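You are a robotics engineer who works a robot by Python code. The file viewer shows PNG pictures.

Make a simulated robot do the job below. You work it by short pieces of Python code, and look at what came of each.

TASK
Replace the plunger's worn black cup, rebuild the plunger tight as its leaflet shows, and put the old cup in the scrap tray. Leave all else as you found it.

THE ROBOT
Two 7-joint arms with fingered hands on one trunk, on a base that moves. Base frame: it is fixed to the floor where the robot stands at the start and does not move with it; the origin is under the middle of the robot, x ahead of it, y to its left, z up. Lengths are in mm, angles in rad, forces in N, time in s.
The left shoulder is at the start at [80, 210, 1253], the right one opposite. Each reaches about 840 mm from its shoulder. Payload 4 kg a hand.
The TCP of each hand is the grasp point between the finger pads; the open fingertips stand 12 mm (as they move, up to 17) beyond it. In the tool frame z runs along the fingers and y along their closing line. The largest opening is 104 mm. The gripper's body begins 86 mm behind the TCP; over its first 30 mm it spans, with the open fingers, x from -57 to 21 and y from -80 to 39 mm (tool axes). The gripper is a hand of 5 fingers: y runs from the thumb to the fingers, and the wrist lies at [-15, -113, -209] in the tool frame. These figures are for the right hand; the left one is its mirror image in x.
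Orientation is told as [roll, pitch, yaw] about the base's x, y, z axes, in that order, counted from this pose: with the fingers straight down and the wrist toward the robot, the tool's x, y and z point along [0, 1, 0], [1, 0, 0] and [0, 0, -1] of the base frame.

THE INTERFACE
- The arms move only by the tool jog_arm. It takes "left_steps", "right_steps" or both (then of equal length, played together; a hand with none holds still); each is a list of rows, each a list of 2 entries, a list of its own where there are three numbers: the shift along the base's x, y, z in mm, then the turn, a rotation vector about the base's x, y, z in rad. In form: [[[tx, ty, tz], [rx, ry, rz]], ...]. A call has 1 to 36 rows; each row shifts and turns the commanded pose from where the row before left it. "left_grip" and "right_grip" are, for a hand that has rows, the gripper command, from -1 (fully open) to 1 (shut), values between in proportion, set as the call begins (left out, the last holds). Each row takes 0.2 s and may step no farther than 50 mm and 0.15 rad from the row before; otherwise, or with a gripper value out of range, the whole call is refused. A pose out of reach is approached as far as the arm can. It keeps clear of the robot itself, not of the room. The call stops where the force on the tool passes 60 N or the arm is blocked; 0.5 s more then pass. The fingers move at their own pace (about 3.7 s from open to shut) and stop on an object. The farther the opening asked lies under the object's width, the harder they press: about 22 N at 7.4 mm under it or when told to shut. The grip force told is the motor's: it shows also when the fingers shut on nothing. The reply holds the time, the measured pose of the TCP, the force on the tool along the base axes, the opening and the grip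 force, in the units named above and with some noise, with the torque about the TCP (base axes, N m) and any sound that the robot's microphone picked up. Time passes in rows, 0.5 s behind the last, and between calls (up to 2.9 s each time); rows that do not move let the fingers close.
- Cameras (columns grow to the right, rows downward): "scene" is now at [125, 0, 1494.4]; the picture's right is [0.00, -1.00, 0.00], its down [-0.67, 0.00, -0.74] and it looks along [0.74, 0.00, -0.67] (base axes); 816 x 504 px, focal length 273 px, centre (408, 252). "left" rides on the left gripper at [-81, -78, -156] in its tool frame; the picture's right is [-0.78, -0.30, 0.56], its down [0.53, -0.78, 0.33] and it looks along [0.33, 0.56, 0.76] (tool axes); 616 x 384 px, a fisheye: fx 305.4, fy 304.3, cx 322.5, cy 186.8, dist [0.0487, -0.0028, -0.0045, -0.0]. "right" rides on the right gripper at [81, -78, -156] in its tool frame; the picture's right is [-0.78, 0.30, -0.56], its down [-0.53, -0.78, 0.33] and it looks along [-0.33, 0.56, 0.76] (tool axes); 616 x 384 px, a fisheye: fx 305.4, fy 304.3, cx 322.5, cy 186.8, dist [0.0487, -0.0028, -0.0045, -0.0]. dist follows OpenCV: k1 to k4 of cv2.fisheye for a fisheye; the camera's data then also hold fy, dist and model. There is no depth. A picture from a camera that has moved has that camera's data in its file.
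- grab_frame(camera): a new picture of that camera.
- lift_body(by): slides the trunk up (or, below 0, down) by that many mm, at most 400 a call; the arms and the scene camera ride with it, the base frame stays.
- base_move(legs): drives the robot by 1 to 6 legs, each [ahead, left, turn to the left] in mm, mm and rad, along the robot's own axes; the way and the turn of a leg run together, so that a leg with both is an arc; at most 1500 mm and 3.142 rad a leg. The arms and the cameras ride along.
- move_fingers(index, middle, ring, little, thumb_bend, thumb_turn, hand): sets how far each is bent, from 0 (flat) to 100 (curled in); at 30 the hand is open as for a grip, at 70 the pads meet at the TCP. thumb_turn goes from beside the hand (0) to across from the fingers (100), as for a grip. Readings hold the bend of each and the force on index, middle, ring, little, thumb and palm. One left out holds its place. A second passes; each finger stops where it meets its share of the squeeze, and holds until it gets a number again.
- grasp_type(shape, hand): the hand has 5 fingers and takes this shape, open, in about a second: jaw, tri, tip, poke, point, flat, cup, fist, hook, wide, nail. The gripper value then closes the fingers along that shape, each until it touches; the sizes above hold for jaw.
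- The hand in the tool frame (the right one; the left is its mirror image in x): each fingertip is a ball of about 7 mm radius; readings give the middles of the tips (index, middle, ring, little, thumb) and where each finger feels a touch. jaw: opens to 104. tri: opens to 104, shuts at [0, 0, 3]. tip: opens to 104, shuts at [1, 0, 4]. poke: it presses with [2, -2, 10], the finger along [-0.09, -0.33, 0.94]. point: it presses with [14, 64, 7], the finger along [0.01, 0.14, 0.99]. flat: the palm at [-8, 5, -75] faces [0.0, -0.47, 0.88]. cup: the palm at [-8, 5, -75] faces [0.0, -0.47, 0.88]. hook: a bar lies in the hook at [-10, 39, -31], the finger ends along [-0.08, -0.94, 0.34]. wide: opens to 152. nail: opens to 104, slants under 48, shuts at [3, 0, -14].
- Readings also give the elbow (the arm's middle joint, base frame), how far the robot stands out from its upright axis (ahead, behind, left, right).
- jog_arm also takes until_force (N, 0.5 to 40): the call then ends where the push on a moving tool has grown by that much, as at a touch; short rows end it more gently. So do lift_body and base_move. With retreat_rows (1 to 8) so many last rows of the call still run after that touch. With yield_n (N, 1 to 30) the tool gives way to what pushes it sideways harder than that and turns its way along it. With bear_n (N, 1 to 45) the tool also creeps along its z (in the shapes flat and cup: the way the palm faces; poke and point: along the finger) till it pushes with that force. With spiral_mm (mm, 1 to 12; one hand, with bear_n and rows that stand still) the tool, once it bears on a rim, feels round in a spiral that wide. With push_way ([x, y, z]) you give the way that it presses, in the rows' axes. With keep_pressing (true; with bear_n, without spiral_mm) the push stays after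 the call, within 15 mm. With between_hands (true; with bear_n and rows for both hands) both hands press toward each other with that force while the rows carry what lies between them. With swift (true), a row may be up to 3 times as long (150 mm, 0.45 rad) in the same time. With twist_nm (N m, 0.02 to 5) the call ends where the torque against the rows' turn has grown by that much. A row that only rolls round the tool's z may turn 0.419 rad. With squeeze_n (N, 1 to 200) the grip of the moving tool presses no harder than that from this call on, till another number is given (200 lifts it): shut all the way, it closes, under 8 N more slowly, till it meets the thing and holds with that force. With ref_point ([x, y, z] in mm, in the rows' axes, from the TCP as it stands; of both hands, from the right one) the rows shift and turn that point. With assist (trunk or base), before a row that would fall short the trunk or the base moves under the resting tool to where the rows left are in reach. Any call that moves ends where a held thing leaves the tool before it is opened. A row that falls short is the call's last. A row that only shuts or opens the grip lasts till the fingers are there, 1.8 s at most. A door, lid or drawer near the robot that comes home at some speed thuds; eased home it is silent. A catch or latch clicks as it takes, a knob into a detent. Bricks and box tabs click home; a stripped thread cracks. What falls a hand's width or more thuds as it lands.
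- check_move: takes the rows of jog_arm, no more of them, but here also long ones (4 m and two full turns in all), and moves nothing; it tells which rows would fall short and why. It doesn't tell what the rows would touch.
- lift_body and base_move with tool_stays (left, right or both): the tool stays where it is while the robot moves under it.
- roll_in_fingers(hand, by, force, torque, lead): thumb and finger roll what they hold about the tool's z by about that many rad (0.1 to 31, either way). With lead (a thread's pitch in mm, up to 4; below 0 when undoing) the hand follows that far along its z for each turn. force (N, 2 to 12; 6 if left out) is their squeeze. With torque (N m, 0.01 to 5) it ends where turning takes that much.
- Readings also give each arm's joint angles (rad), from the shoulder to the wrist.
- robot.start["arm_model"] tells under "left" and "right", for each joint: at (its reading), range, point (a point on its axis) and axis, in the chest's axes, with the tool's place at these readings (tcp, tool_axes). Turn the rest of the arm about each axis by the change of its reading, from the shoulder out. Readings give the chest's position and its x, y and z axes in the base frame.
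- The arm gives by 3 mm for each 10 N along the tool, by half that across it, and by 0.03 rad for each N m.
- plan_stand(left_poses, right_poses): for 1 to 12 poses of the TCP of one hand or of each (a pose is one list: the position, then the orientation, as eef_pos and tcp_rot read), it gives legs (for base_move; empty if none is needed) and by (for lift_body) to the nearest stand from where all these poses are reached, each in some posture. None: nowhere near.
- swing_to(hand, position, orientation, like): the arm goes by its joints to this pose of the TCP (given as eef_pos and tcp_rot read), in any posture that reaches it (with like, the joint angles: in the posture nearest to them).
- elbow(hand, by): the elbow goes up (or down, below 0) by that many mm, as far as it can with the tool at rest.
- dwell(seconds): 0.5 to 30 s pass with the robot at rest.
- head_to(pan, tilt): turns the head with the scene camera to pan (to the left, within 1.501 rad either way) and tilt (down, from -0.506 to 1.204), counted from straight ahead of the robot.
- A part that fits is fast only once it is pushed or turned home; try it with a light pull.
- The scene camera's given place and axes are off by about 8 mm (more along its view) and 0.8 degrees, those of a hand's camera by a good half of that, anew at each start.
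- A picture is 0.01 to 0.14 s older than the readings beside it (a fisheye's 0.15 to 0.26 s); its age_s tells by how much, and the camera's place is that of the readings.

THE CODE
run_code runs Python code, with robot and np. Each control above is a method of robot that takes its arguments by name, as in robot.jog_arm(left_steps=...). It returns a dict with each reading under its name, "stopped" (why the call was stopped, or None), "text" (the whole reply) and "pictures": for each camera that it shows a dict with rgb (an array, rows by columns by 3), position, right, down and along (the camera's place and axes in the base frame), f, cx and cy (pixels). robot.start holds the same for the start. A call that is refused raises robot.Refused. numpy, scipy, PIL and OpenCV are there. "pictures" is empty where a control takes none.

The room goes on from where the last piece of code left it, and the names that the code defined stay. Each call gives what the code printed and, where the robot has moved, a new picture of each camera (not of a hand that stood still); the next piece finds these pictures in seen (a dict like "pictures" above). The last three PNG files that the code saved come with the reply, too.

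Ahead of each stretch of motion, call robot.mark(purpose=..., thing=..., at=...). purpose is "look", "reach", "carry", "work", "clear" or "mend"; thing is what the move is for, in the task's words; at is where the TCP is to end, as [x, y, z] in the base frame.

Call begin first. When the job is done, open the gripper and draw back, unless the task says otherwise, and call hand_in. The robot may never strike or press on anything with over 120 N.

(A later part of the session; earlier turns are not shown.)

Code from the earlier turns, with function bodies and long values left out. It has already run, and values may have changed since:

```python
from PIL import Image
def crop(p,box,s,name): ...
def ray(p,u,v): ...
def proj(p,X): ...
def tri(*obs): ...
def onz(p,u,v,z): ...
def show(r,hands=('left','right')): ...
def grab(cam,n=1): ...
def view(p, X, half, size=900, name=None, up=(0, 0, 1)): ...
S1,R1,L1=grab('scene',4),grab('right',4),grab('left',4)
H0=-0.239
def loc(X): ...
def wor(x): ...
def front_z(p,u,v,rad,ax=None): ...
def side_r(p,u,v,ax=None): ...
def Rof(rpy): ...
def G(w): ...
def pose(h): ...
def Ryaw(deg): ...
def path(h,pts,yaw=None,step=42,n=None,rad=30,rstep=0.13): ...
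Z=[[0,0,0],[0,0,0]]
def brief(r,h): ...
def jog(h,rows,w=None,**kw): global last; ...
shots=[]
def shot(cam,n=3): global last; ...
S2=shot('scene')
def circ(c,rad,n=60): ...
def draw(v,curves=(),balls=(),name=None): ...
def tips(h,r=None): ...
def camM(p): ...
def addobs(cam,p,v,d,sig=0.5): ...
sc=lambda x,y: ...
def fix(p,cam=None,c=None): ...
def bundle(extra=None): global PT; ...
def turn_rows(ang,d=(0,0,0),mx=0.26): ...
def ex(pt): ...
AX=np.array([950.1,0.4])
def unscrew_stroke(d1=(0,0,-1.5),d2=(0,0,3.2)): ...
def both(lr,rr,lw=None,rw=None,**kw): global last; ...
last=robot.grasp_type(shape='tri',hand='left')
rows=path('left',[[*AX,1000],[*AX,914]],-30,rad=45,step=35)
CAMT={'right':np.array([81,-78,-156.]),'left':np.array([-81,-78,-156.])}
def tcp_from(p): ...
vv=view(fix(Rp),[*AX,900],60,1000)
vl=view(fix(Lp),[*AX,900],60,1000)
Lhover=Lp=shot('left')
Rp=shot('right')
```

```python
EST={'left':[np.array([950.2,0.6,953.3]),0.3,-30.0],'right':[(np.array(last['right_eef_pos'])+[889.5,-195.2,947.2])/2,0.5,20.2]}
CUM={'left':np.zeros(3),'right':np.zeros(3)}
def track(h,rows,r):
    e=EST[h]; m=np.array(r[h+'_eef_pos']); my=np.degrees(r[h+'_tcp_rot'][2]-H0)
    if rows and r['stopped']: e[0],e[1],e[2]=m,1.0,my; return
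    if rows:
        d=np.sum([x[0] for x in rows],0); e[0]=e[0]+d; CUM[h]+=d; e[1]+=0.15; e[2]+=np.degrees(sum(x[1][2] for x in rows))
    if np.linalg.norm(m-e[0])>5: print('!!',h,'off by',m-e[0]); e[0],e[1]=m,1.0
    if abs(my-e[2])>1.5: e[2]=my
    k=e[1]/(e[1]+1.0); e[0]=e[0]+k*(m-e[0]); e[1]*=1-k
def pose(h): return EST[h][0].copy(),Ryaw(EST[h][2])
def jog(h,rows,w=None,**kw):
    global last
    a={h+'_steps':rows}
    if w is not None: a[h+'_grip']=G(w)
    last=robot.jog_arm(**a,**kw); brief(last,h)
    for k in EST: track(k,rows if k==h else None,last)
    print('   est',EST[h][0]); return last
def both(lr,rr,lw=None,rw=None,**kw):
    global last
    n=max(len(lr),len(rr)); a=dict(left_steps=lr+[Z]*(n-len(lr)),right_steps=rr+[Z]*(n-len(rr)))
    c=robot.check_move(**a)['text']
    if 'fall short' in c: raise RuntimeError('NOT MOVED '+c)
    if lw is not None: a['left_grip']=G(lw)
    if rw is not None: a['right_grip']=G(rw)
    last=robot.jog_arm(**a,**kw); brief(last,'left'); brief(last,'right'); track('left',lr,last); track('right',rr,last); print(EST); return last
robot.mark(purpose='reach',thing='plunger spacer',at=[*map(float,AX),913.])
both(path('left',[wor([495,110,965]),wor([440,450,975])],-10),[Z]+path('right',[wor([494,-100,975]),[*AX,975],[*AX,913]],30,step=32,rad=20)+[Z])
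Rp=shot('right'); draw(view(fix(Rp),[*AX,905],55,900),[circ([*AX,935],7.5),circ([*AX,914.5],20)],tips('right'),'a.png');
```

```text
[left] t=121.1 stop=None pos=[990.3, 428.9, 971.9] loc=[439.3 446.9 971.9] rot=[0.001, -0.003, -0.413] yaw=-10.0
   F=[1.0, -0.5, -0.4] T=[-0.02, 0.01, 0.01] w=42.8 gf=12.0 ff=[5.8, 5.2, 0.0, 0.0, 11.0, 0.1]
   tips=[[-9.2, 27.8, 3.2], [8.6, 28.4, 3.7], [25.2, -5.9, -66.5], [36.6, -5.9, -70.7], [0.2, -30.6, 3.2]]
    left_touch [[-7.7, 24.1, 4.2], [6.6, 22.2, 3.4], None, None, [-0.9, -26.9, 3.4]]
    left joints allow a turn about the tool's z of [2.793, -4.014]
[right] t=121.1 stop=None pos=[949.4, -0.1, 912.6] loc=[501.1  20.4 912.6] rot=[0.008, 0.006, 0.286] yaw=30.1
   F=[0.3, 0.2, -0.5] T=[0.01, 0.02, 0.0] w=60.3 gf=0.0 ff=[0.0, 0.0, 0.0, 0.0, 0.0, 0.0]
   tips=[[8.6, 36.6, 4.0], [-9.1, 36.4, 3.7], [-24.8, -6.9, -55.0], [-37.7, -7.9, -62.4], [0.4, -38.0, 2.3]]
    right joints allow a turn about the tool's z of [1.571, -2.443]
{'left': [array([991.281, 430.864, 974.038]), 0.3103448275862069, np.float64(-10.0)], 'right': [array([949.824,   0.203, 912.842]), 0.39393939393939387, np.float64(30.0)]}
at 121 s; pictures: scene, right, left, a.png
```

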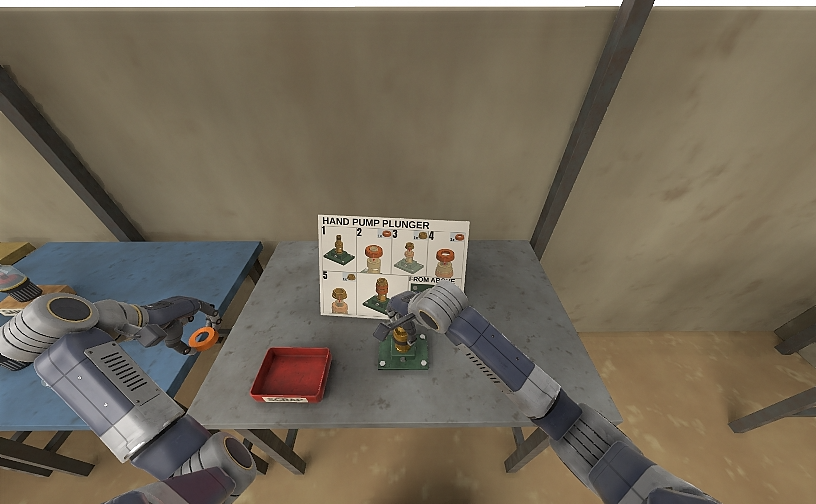

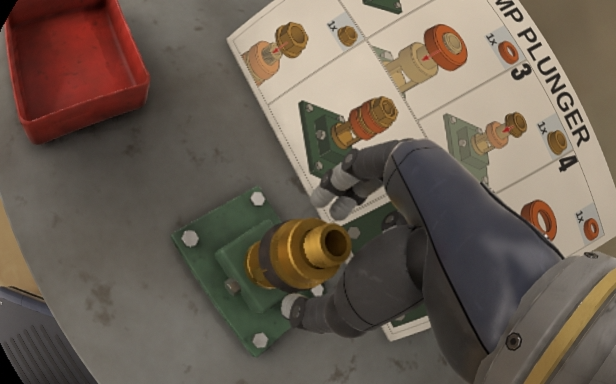

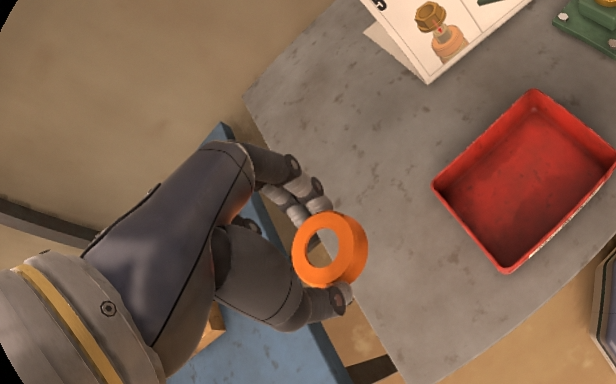

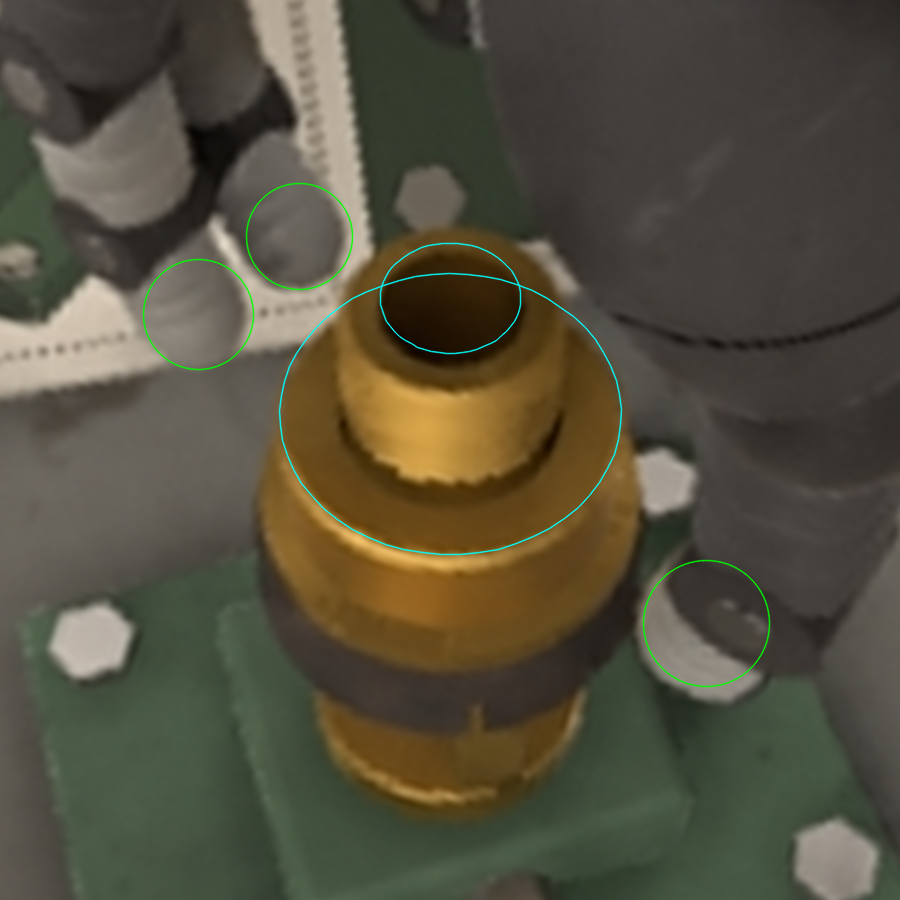

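```python
jog('right',[[[0.3,0.2,-0.5],[0,0,0]]]+[Z]*5,w=0,squeeze_n=15)
Sgrip=shot('right'); SPC_CUM=CUM['right'].copy(); SPC_Z=EST['right'][0].copy()
robot.mark(purpose='work',thing='plunger spacer',at=[*map(float,AX),962.])
jog('right',[[[0,0,2.5],[0,0,0]]]*2+[[[0,0,5],[0,0,0]]]*9,until_force=8)
Shover=shot('right')
Image.fromarray(np.hstack([draw(view(fix(p),[*AX,920],60,700),[],[]) for p in (Sgrip,Shover)])).save('a.png')
```

```text
[right] t=123.6 stop=None pos=[950.5, 0.5, 912.7] loc=[502.   21.3 912.7] rot=[0.008, 0.006, 0.286] yaw=30.1
   F=[0.7, 0.6, 0.0] T=[0.01, -0.01, 0.0] w=32.1 gf=10.0 ff=[5.0, 6.4, 0.1, 0.0, 10.4, 0.1]
   tips=[[9.2, 22.2, 4.5], [-9.1, 21.7, 4.0], [-24.6, -7.6, -64.7], [-35.3, -6.4, -69.5], [-0.3, -27.7, 3.2]]
    right_mean force [1.3, 0.2, 0.12]
    right_touch [[8.7, 17.4, 4.6], [-7.7, 17.3, 4.5], None, None, [0.1, -21.9, 2.3]]
    right joints allow a turn about the tool's z of [1.571, -2.443]
   est [950.257   0.437 912.468]
[right] t=126.3 stop=None pos=[950.1, -0.3, 963.7] loc=[501.8  20.4 963.7] rot=[0.008, 0.006, 0.286] yaw=30.1
   F=[0.3, -0.1, -0.7] T=[-0.02, 0.03, -0.01] w=31.7 gf=14.7 ff=[6.8, 8.6, 0.0, 0.0, 15.0, 0.0]
   tips=[[9.2, 22.2, 4.5], [-9.1, 21.7, 4.0], [-24.3, -3.8, -65.9], [-37.0, -5.7, -70.8], [-0.3, -27.7, 3.2]]
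    right_touch [[7.2, 17.6, 4.0], [-7.1, 17.3, 3.9], None, None, [0.1, -21.9, 2.7]]
    right joints allow a turn about the tool's z of [1.222, -2.618]
   est [950.204   0.191 962.88 ]
at 126 s; pictures: scene, right, a.png
```

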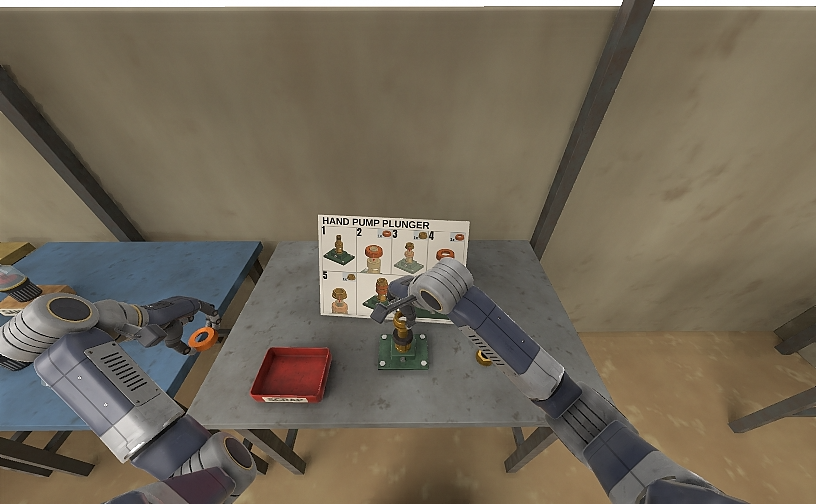

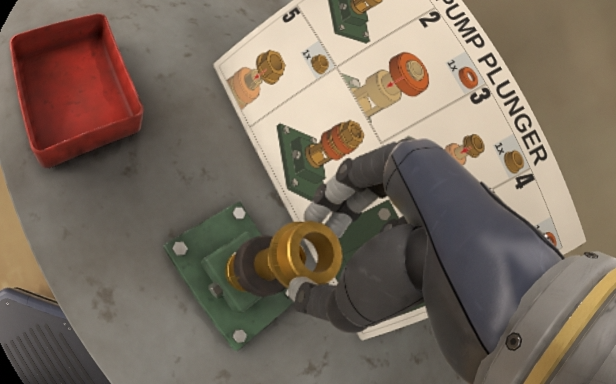

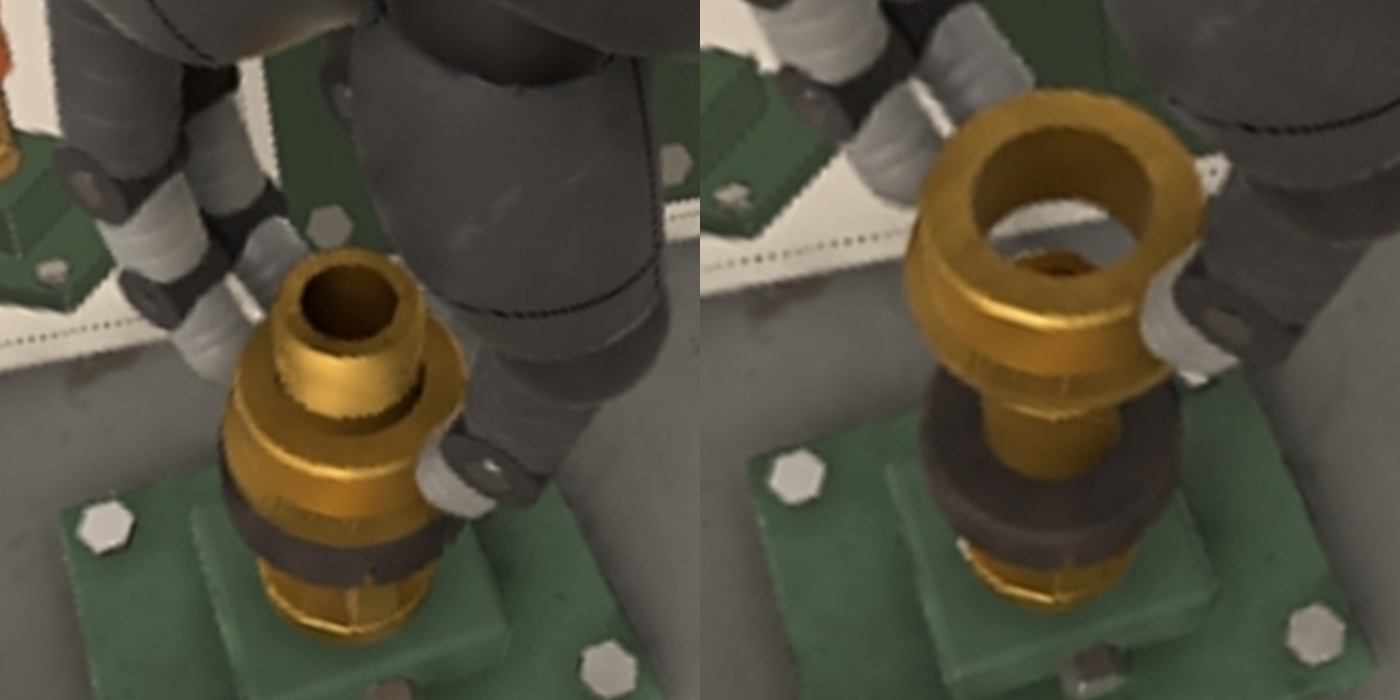

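```python
SPC=wor([425,-115,0])[:2]
robot.mark(purpose='carry',thing='plunger spacer',at=[*map(float,SPC),820.])
rows=path('right',[[*SPC,968],[*SPC,827]],30,rad=60,step=38)
print(len(rows),robot.check_move(right_steps=rows)['text'])
jog('right',rows)
jog('right',[[[0,0,-1.5],[0,0,0]]]*10,until_force=4)
b=shot('right'); view(fix(b),[*SPC,815],45,600,'a.png');
```

```text
9 every row is in reach
right fingertips at the last pose, as now bent (base frame): [[862.0, -99.0, 824.0], [867.0, -116.0, 824.0], [847.0, -139.0, 894.0], [848.0, -151.0, 899.0], [818.0, -122.0, 826.0]]
[right] t=128.5 stop=None pos=[842.8, -114.8, 826.4] loc=[ 424.7 -116.3  826.4] rot=[0.006, 0.006, 0.286] yaw=30.1
   F=[0.1, -0.9, -2.0] T=[0.0, 0.02, 0.01] w=32.1 gf=15.4 ff=[6.7, 8.6, 0.0, 0.0, 15.1, 0.0]
   tips=[[9.2, 22.2, 4.5], [-9.1, 21.7, 4.0], [-24.3, -3.8, -65.9], [-37.0, -5.7, -70.8], [-0.3, -27.7, 3.2]]
    right_touch [[6.8, 17.2, 3.9], [-7.4, 16.8, 3.6], None, None, [-1.6, -21.7, 3.3]]
    right joints allow a turn about the tool's z of [2.094, -3.491]
   est [ 843.201 -114.02   826.804]
[right] t=130.8 stop=stopped in row 9 (right hand): the force on the tool changed by as much as was asked; the commanded pose now lies on the row's line, as far along as the tool got pos=[843.1, -115.1, 819.0] loc=[ 425.1 -116.5  819. ] rot=[0.003, 0.005, 0.287] yaw=30.1
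   F=[-0.6, -0.3, -0.8] T=[-0.02, 0.01, 0.0] w=32.1 gf=14.9 ff=[6.8, 8.5, 0.1, 0.1, 14.4, 0.0]
   tips=[[8.6, 21.1, 4.0], [-8.1, 21.7, 3.6], [-24.3, -3.8, -65.9], [-37.0, -5.7, -70.8], [-0.3, -27.7, 3.2]]
    right_touch [[7.5, 16.5, 4.3], [-6.4, 17.2, 3.7], None, None, [0.1, -21.7, 2.2]]
    right joints allow a turn about the tool's z of [2.094, -3.316]
    stopped in row 9 (right hand) the force on the tool changed by as much as was asked; the commanded pose now lies on the row's line, as far along as the tool got
   est [ 843.1 -115.1  819. ]
at 131 s; pictures: scene, right, a.png
```

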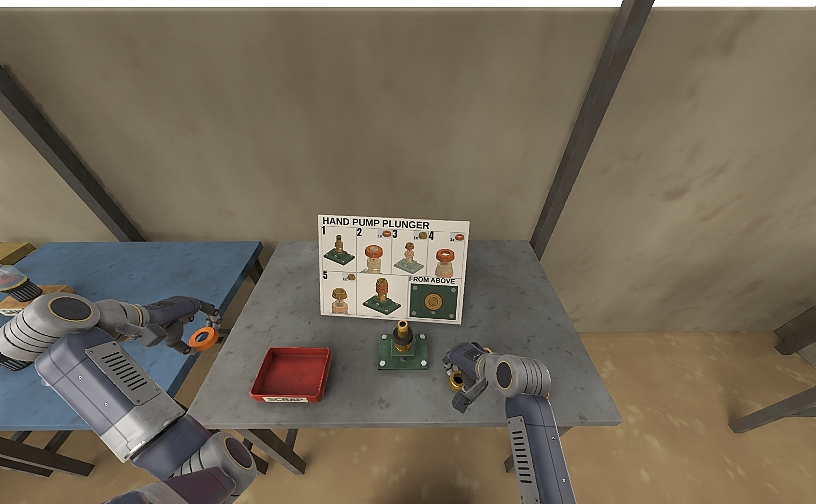

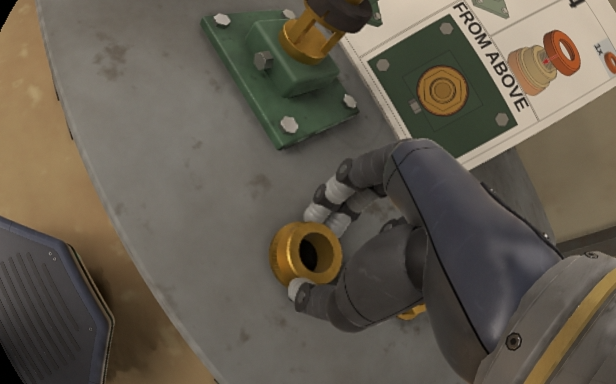

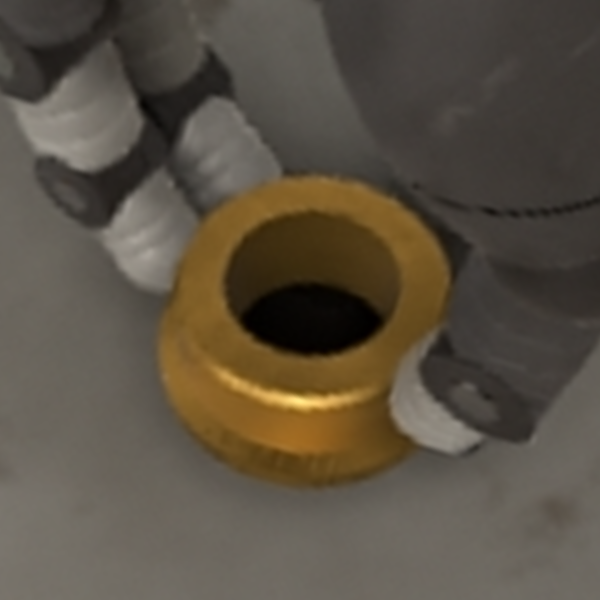

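```python
SPCPOSE=np.array([843.1,-114.6,819.2])
def fwd(yaw): return Ryaw(yaw)[:2,1]
A1=AX+fwd(30)*1.2
robot.mark(purpose='clear',thing='plunger spacer',at=[*map(float,SPCPOSE)])
jog('right',[Z]*2,w=72)
robot.mark(purpose='reach',thing='worn black cup',at=[*map(float,A1),889.5])
rows=path('right',[[*SPCPOSE[:2],972],[*A1,972],[*A1,889.5]],30,rad=35,step=36)
print(len(rows),robot.check_move(right_steps=rows)['text'])
jog('right',rows+[Z])
Rp=shot('right'); draw(view(fix(Rp),[*AX,895],55,900),[circ([*AX,934],7.5),circ([*AX,894.5],24),circ([*AX,877.5],25)],tips('right'),'a.png');
S4=fix(shot('scene'))
for n,uv in dict(BL=(269,348),BR=(330,348),FR=(321,396),FL=(250,395)).items(): print(n,loc(onz(S4,*uv,842)))
Lf=fix(shot('left'))
for n,uv in dict(BL=(431,184),BR=(533,89),FL=(505,274)).items(): print(n,loc(onz(Lf,*uv,842)))
```

```text
[right] t=132.6 stop=None pos=[843.8, -113.5, 818.8] loc=[ 425.4 -114.8  818.8] rot=[0.003, 0.005, 0.287] yaw=30.1
   F=[0.3, -1.2, -0.4] T=[0.02, 0.0, 0.02] w=72.0 gf=0.0 ff=[0.1, 0.1, 0.0, 0.0, 0.0, 0.0]
   tips=[[9.1, 43.2, 3.8], [-8.9, 41.9, 4.1], [-25.6, -6.2, -56.3], [-35.9, -8.0, -61.8], [-1.1, -44.8, 2.7]]
    right_mean force [0.06, -0.07, 0.29]
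    right joints allow a turn about the tool's z of [2.094, -3.316]
   est [ 843.474 -114.244  818.893]
12 every row is in reach
right fingertips at the last pose, as now bent (base frame): [[990.0, 22.0, 886.0], [994.0, 4.0, 886.0], [952.0, -25.0, 946.0], [953.0, -36.0, 952.0], [908.0, -13.0, 887.0]]
[right] t=135.4 stop=None pos=[951.6, 2.5, 890.8] loc=[502.6  23.5 890.8] rot=[0.003, 0.005, 0.287] yaw=30.1
   F=[0.1, -0.3, 0.3] T=[0.0, 0.01, 0.0] w=72.0 gf=0.2 ff=[0.0, 0.0, 0.0, 0.1, 0.0, 0.1]
   tips=[[9.1, 43.2, 3.8], [-8.9, 43.0, 4.0], [-25.2, -6.2, -55.0], [-35.9, -8.0, -61.8], [-1.1, -44.8, 2.7]]
    right joints allow a turn about the tool's z of [1.745, -2.269]
   est [951.393   1.454 890.028]
BL [486.9 365.5 842. ]
BR [488.9 208.9 842. ]
FR [372.5 202.8 842. ]
FL [372.7 363.4 842. ]
BL [484.8 365.  842. ]
BR [483.9 213.5 842. ]
FL [369.6 366.6 842. ]
at 135 s; pictures: scene, right, a.png
```

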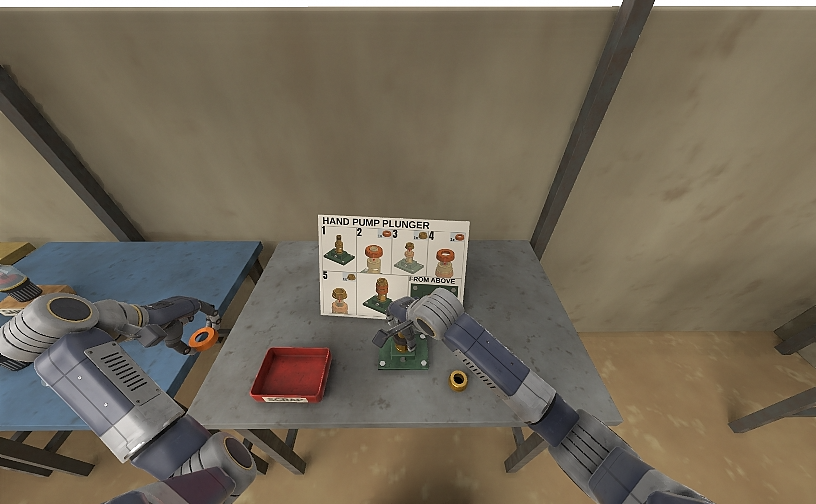

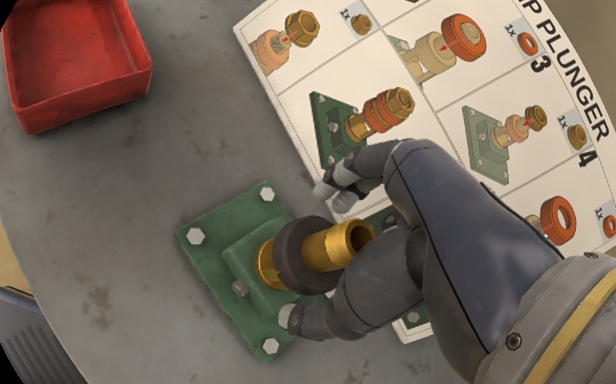

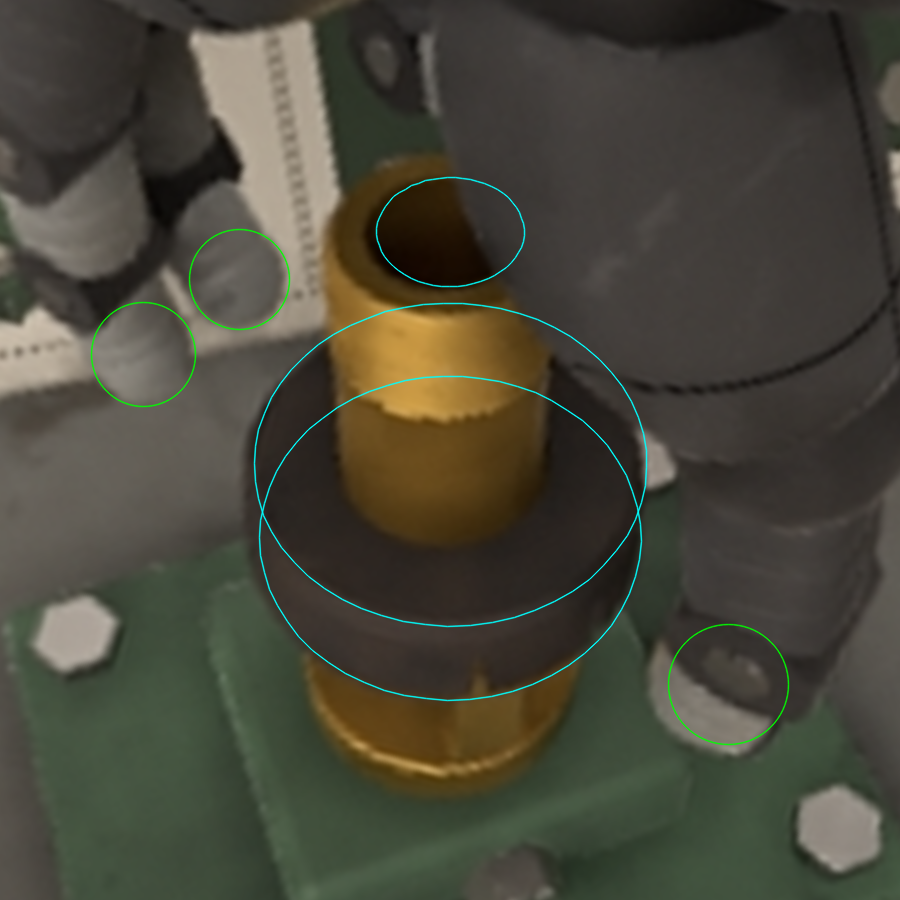

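```python
jog('right',[Z]*5,w=0,squeeze_n=12)
Bgrip=shot('right'); BPOS=EST['right'][0].copy()
robot.mark(purpose='work',thing='worn black cup',at=[*map(float,A1),960.])
jog('right',[[[0,0,2.5],[0,0,0]]]*2+[[[0,0,5],[0,0,0]]]*13,until_force=8)
Bhover=shot('right')
Image.fromarray(np.hstack([draw(view(fix(p),[*AX,915],65,700),[],[]) for p in (Bgrip,Bhover)])).save('a.png')
TR=wor([428,275,0])[:2]
rows=path('right',[[*TR,962],[*TR,832]],70,rad=70,step=40)
print(len(rows),robot.check_move(right_steps=rows)['text'])
```

```text
[right] t=138.1 stop=None pos=[951.4, 2.1, 891.0] loc=[502.5  23.  891. ] rot=[0.003, 0.004, 0.287] yaw=30.1
   F=[0.3, 0.4, 1.6] T=[0.02, -0.05, 0.02] w=42.0 gf=11.9 ff=[5.3, 6.2, 0.0, 0.0, 11.3, 0.0]
   tips=[[9.4, 24.9, 4.3], [-8.9, 26.6, 4.3], [-24.2, -6.5, -64.8], [-35.6, -6.4, -69.6], [0.3, -32.1, 3.3]]
    right_mean force [-0.01, 0.02, 0.38]
    right_touch [[6.5, 21.1, 3.6], [-8.5, 21.5, 3.9], None, None, [-0.1, -26.6, 2.9]]
    right joints allow a turn about the tool's z of [1.745, -2.269]
   est [951.396   1.685 890.376]
[right] t=141.5 stop=None pos=[951.1, 1.2, 959.7] loc=[502.5  22.1 959.7] rot=[0.003, 0.004, 0.287] yaw=30.1
   F=[-0.4, 0.1, 0.3] T=[0.01, 0.03, 0.0] w=41.7 gf=11.4 ff=[5.1, 6.3, 0.0, 0.0, 11.2, 0.0]
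   tips=[[9.4, 24.9, 4.3], [-8.9, 26.6, 4.3], [-25.1, -5.2, -64.5], [-38.1, -6.1, -71.3], [0.3, -32.1, 3.3]]
    right_touch [[7.1, 21.7, 4.9], [-8.3, 22.2, 5.1], None, None, [1.5, -27.0, 2.6]]
    right joints allow a turn about the tool's z of [1.222, -2.618]
   est [951.296   1.522 960.148]
11 every row is in reach
right fingertips at the last pose, as now bent (base frame): [[945.0, 291.0, 828.0], [961.0, 282.0, 828.0], [957.0, 246.0, 897.0], [966.0, 239.0, 903.0], [921.0, 238.0, 829.0]]
at 142 s; pictures: scene, right, a.png
```

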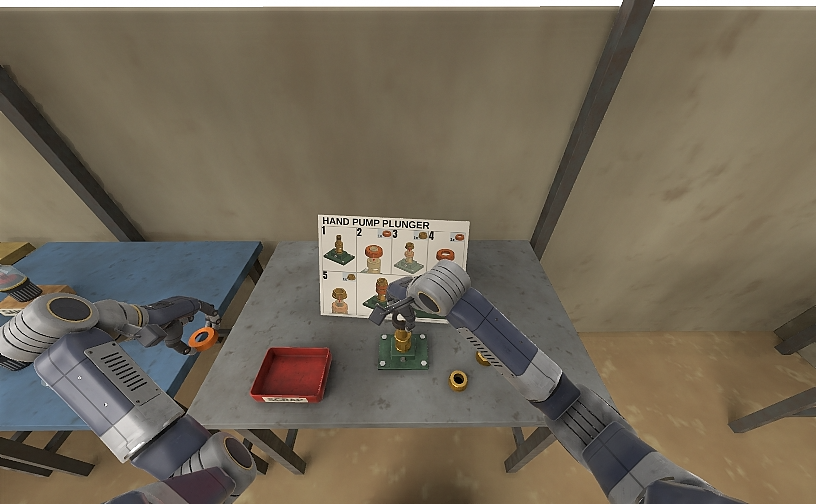

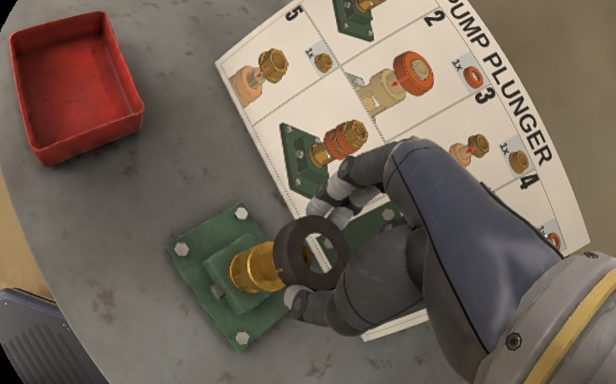

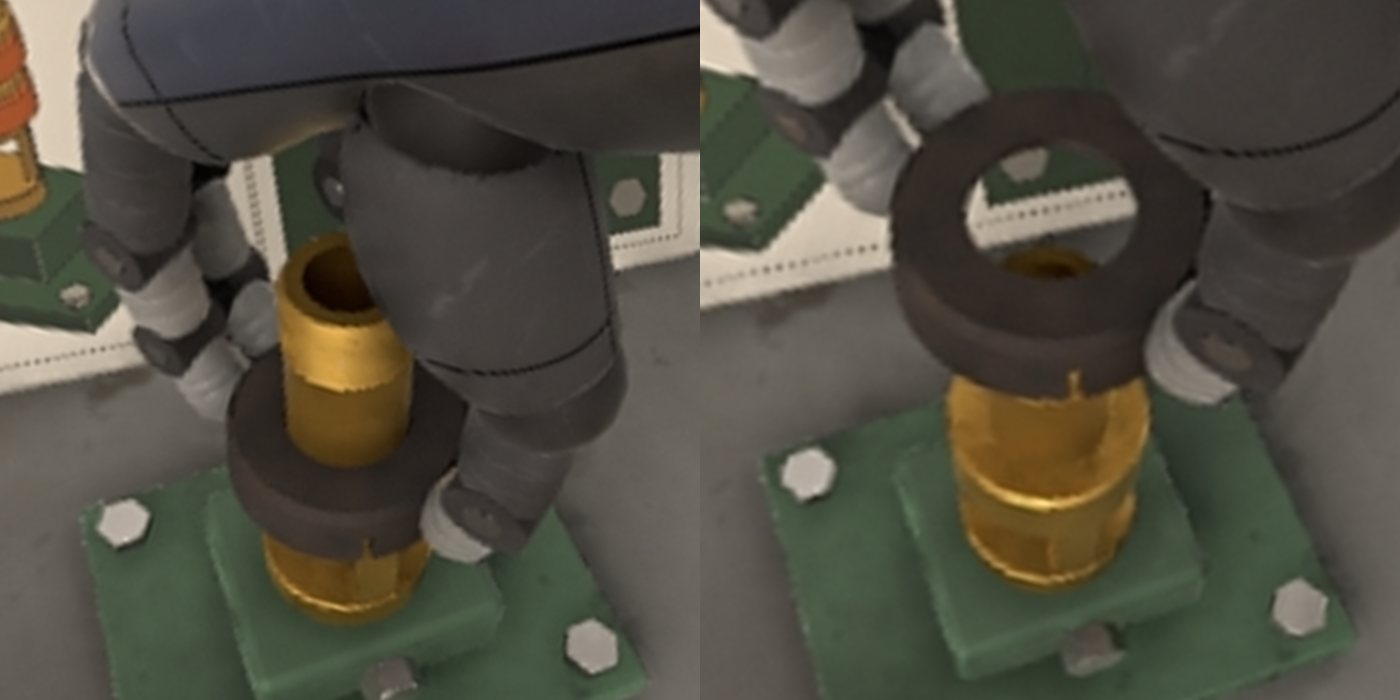

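```python
TR=wor([428,283,0])[:2]
robot.mark(purpose='carry',thing='worn black cup',at=[*map(float,TR),818.])
rows=path('right',[[*TR,962],[*TR,829]],70,rad=70,step=40)
jog('right',rows)
jog('right',[[[0,0,-2],[0,0,0]]]*10,until_force=3)
b=shot('right'); view(fix(b),[*TR,815],95,700,'a.png');
```

```text
[right] t=144.3 stop=None pos=[939.0, 272.8, 829.6] loc=[426.4 283.1 829.6] rot=[0.008, 0.0, 0.985] yaw=70.1
   F=[-0.3, 0.5, -0.2] T=[-0.03, -0.01, 0.02] w=41.4 gf=11.6 ff=[5.3, 6.4, 0.0, 0.0, 11.5, 0.0]
   tips=[[9.4, 24.9, 4.3], [-8.9, 26.6, 4.3], [-25.3, -3.8, -65.7], [-38.1, -6.1, -71.3], [0.3, -32.1, 3.3]]
    right_touch [[6.3, 22.7, 5.4], [-7.6, 22.1, 5.5], None, None, [-0.4, -27.9, 2.2]]
    right joints allow a turn about the tool's z of [1.396, -0.698]
   est [940.029 272.487 829.196]
[right] t=146.4 stop=stopped in row 8 (right hand): the force on the tool changed by as much as was asked; the commanded pose now lies on the row's line, as far along as the tool got pos=[940.7, 271.7, 816.3] loc=[428.3 282.4 816.3] rot=[0.007, 0.001, 0.985] yaw=70.1
   F=[0.8, 0.3, 0.6] T=[0.01, -0.02, 0.02] w=41.4 gf=11.8 ff=[5.3, 6.4, 0.1, 0.0, 11.7, 0.1]
   tips=[[9.4, 24.9, 4.3], [-9.4, 27.0, 4.1], [-25.3, -3.8, -65.7], [-38.1, -6.1, -71.3], [1.6, -31.5, 3.4]]
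    right_touch [[7.4, 23.1, 4.4], [-9.2, 22.1, 6.5], None, None, [0.1, -26.9, 2.9]]
    right joints allow a turn about the tool's z of [1.396, -0.524]
    stopped in row 8 (right hand) the force on the tool changed by as much as was asked; the commanded pose now lies on the row's line, as far along as the tool got
   est [940.7 271.7 816.3]
at 146 s; pictures: scene, right, a.png
```

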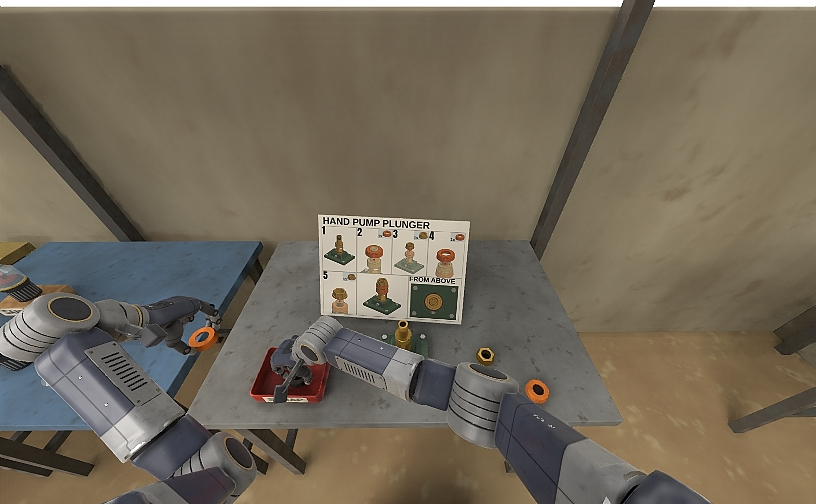

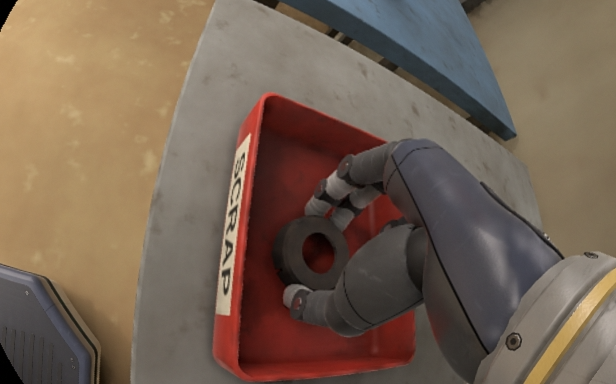

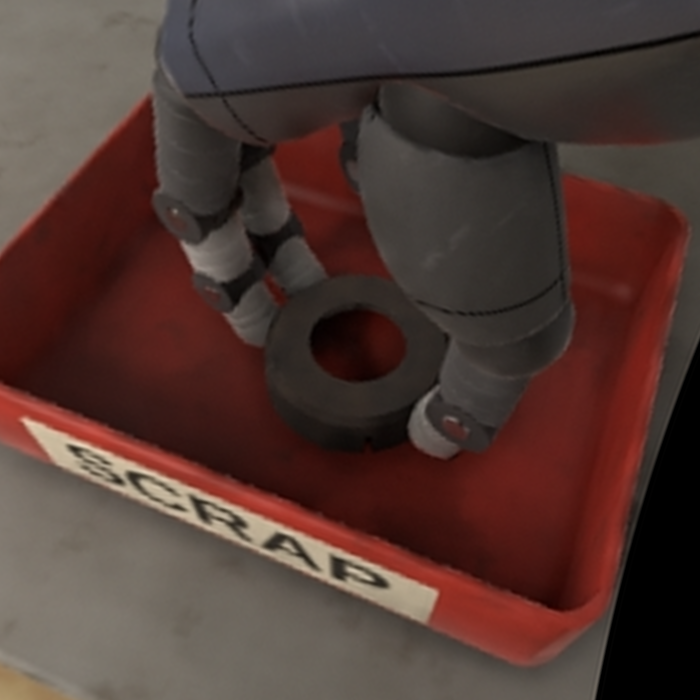

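```python
c1=onz(fix(R1,'right'),289.5,357,819); c2=onz(fix(S2),500+456/12,360+354/12,819); print(c1,c2)
NEW=((c1+c2)/2)[:2]
robot.mark(purpose='clear',thing='worn black cup',at=[*map(float,TR),816.])
jog('right',[Z],w=68)
robot.mark(purpose='reach',thing='new cup',at=[*map(float,NEW),816.])
rr=path('right',[[*EST['right'][0][:2],975],wor([410,-150,975]),[*NEW,900],[*NEW,850]],30,rad=70,step=48)
both([Z]*9+path('left',[wor([500,230,1000])],-12,step=32),rr+[Z])
b=shot('right'); vN=view(fix(b),[*NEW,815],60,900); draw(vN,[circ([*NEW,819],12.8),circ([*NEW,802],25.2)],tips('right'),'a.png');
```

```text
[ 776.1 -282.9  819. ] [ 776.6 -288.1  819. ]
[right] t=147.7 stop=None pos=[940.7, 271.2, 817.0] loc=[428.4 281.9 817. ] rot=[0.007, 0.003, 0.985] yaw=70.1
   F=[0.3, 0.9, 0.1] T=[0.02, -0.01, -0.01] w=67.1 gf=0.1 ff=[0.1, 0.0, 0.0, 0.0, 0.1, 0.0]
   tips=[[9.6, 40.4, 3.9], [-7.8, 42.0, 4.1], [-25.4, -6.9, -56.1], [-36.2, -8.7, -63.1], [-0.2, -42.5, 3.5]]
    right_mean force [0.04, -0.14, 0.41]
    right joints allow a turn about the tool's z of [1.396, -0.524]
   est [940.7   271.433 816.674]
[left] t=152.5 stop=None pos=[998.7, 202.9, 1001.1] loc=[ 501.   229.3 1001.1] rot=[0.0, -0.007, -0.446] yaw=-11.9
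   F=[0.8, -0.3, -0.5] T=[0.01, -0.02, 0.03] w=42.8 gf=12.0 ff=[6.0, 5.6, 0.0, 0.0, 11.5, 0.0]
   tips=[[-8.6, 27.5, 3.6], [8.2, 26.7, 4.1], [24.9, -4.2, -64.8], [36.6, -5.9, -70.7], [0.2, -31.7, 2.5]]
    left_touch [[-8.0, 23.6, 4.1], [5.6, 23.0, 3.4], None, None, [-0.3, -25.9, 3.5]]
    left joints allow a turn about the tool's z of [3.316, -3.665]
[right] t=152.5 stop=None pos=[778.0, -287.6, 852.5] loc=[ 402.6 -299.5  852.5] rot=[0.003, 0.001, 0.283] yaw=29.9
   F=[-0.1, 0.7, -0.6] T=[0.03, 0.04, -0.02] w=67.1 gf=0.1 ff=[0.0, 0.0, 0.1, 0.0, 0.1, 0.0]
   tips=[[9.6, 40.4, 3.9], [-7.5, 40.4, 4.0], [-25.4, -6.9, -56.1], [-36.3, -9.3, -61.8], [-0.2, -42.5, 3.5]]
    right joints allow a turn about the tool's z of [1.745, -3.142]
{'left': [array([ 998.074,  203.635, 1000.199]), 0.18053777208706787, np.float64(-12.0)], 'right': [array([ 777.021, -286.354,  851.016]), 0.4064872325741891, np.float64(29.999999999999993)]}
at 153 s; pictures: scene, right, left, a.png
```

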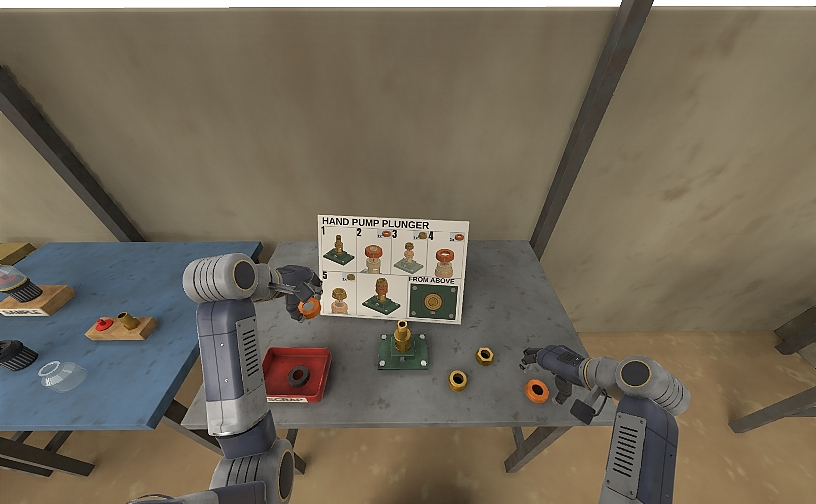

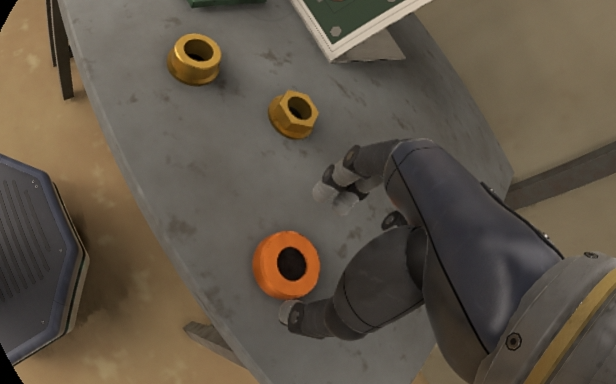

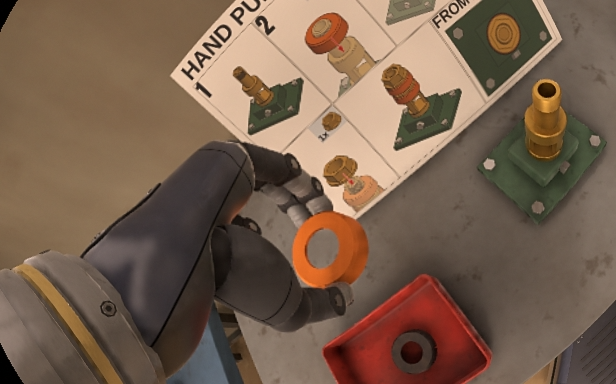

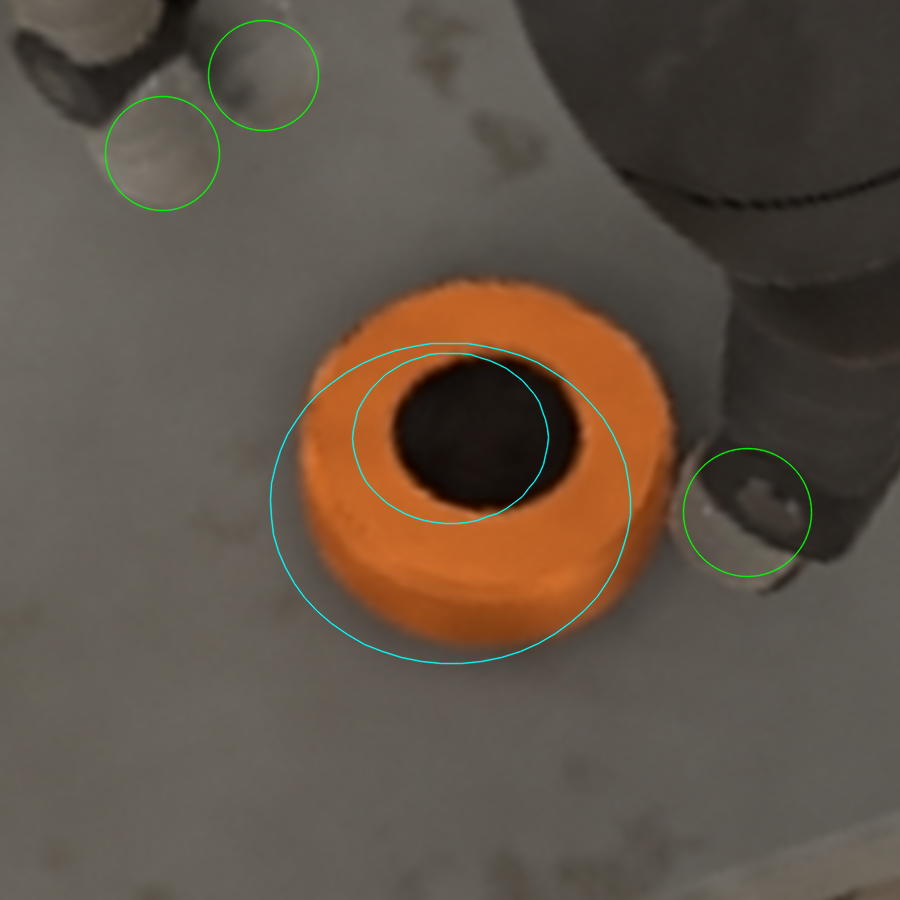

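```python
CAMT={'right':np.array([81.6,-77.3,-155.]),'left':np.array([-81.6,-77.3,-155.])}
c=onz(vN,486,434,818)+(EST['right'][0]-tcp_from(b))*[1,1,0]; print(c,tcp_from(b))
NEW=c[:2]
jog('right',path('right',[[*(NEW+fwd(30)*1.8),835],[*(NEW+fwd(30)*1.8),815.2]],30,step=12)+[Z])
b=shot('right'); vN=view(fix(b),[*NEW,815],60,700); draw(vN,[circ([*NEW,818],12.6),circ([*NEW,802],25.2)],tips('right'),'a.png');
```

```text
[ 774.489 -289.788  818.   ] [ 777.132 -286.566  852.079]
[right] t=153.8 stop=None pos=[776.7, -287.0, 815.6] loc=[ 401.2 -299.2  815.6] rot=[0.005, 0.001, 0.283] yaw=29.9
   F=[0.0, 0.0, 1.0] T=[0.02, 0.01, -0.02] w=67.1 gf=0.0 ff=[0.1, 0.0, 0.1, 0.0, 0.1, 0.0]
   tips=[[9.6, 40.4, 3.9], [-7.5, 40.4, 4.0], [-25.4, -6.9, -56.1], [-36.3, -9.3, -61.8], [-0.2, -42.5, 3.5]]
    right joints allow a turn about the tool's z of [1.92, -2.967]
   est [ 776.389 -288.467  815.343]
at 154 s; pictures: scene, right, a.png
```

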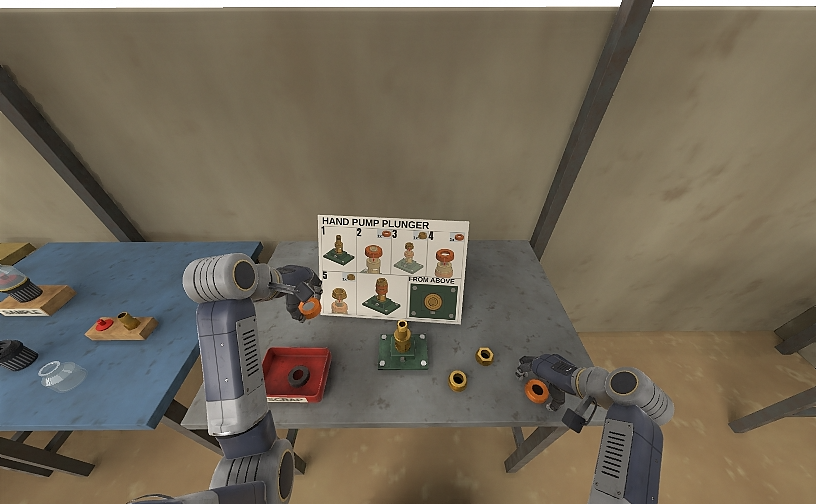

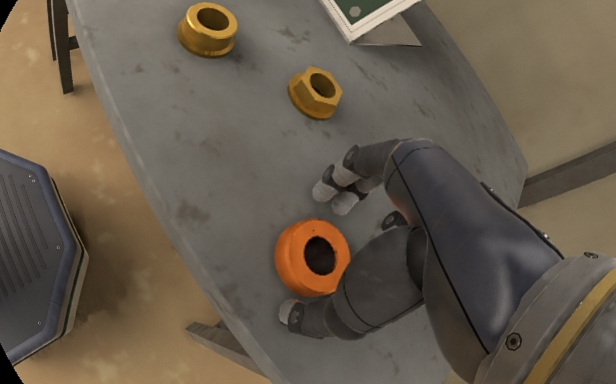

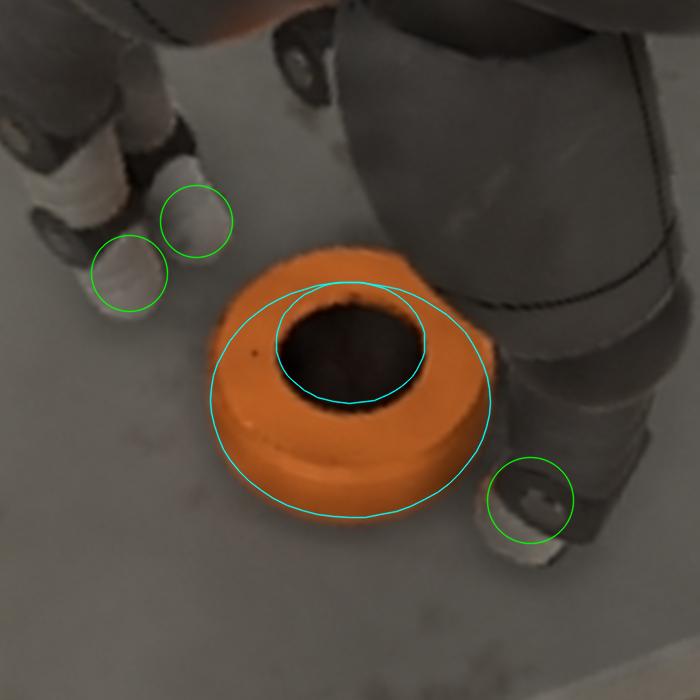

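```python
jog('right',[[[-0.5,0,-0.7],[0,0,0]]]+[Z]*5,w=0,squeeze_n=12)
Ngrip=shot('right')
assert 38<last['right_grip_width']<48
robot.mark(purpose='carry',thing='new cup',at=[*map(float,BPOS)])
rows=path('right',[[*EST['right'][0][:2],880],wor([470,-90,975]),[*BPOS[:2],975],[*BPOS[:2],953]],30,rad=50,step=40)
jog('right',rows+[Z])
Nh=shot('right'); Lp=shot('left')
def raw(p,box=(250,195,370,315),s=6): return np.array(Image.fromarray(p['rgb']).crop(box).resize(((box[2]-box[0])*s,(box[3]-box[1])*s),Image.BICUBIC))
Image.fromarray(np.hstack([raw(Bhover),raw(Nh)])).save('a.png')
vl=view(fix(Lp),[*AX,925],55,900); draw(vl,[circ([*AX,957],12.6),circ([*AX,941],25.2),circ([*AX,891],20)],[],'b.png');
```

```text
[right] t=156.6 stop=None pos=[774.6, -286.8, 813.3] loc=[ 399.2 -299.5  813.3] rot=[0.003, 0.001, 0.283] yaw=29.9
   F=[0.8, 0.8, -0.2] T=[0.0, 0.0, 0.02] w=41.3 gf=11.8 ff=[4.9, 6.1, 0.1, 0.0, 11.4, 0.0]
   tips=[[8.9, 24.9, 4.3], [-8.9, 28.2, 3.5], [-24.1, -5.9, -65.6], [-36.6, -6.1, -70.4], [0.3, -30.6, 2.6]]
    right_mean force [0.02, 0.07, 0.26]
    right_touch [[5.3, 20.6, 3.4], [-7.9, 23.4, 3.6], None, None, [0.1, -26.5, 2.9]]
    right joints allow a turn about the tool's z of [1.92, -2.967]
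   est [ 775.455 -287.905  814.191]
[right] t=159.7 stop=None pos=[952.7, 2.4, 952.9] loc=[503.7  23.6 952.9] rot=[0.003, 0.003, 0.283] yaw=29.9
   F=[0.3, 1.2, -0.6] T=[0.02, -0.02, 0.01] w=41.0 gf=11.9 ff=[4.8, 6.2, 0.0, 0.1, 11.3, 0.1]
   tips=[[8.9, 24.0, 3.1], [-8.9, 28.2, 3.5], [-24.7, -5.5, -65.0], [-36.6, -6.1, -70.4], [-0.8, -30.3, 2.7]]
    right_touch [[6.7, 20.1, 4.4], [-8.7, 24.0, 3.9], None, None, [-0.1, -26.4, 2.9]]
    right joints allow a turn about the tool's z of [1.222, -2.618]
   est [951.823   1.919 952.967]
at 160 s; pictures: scene, right, a.png, b.png
```

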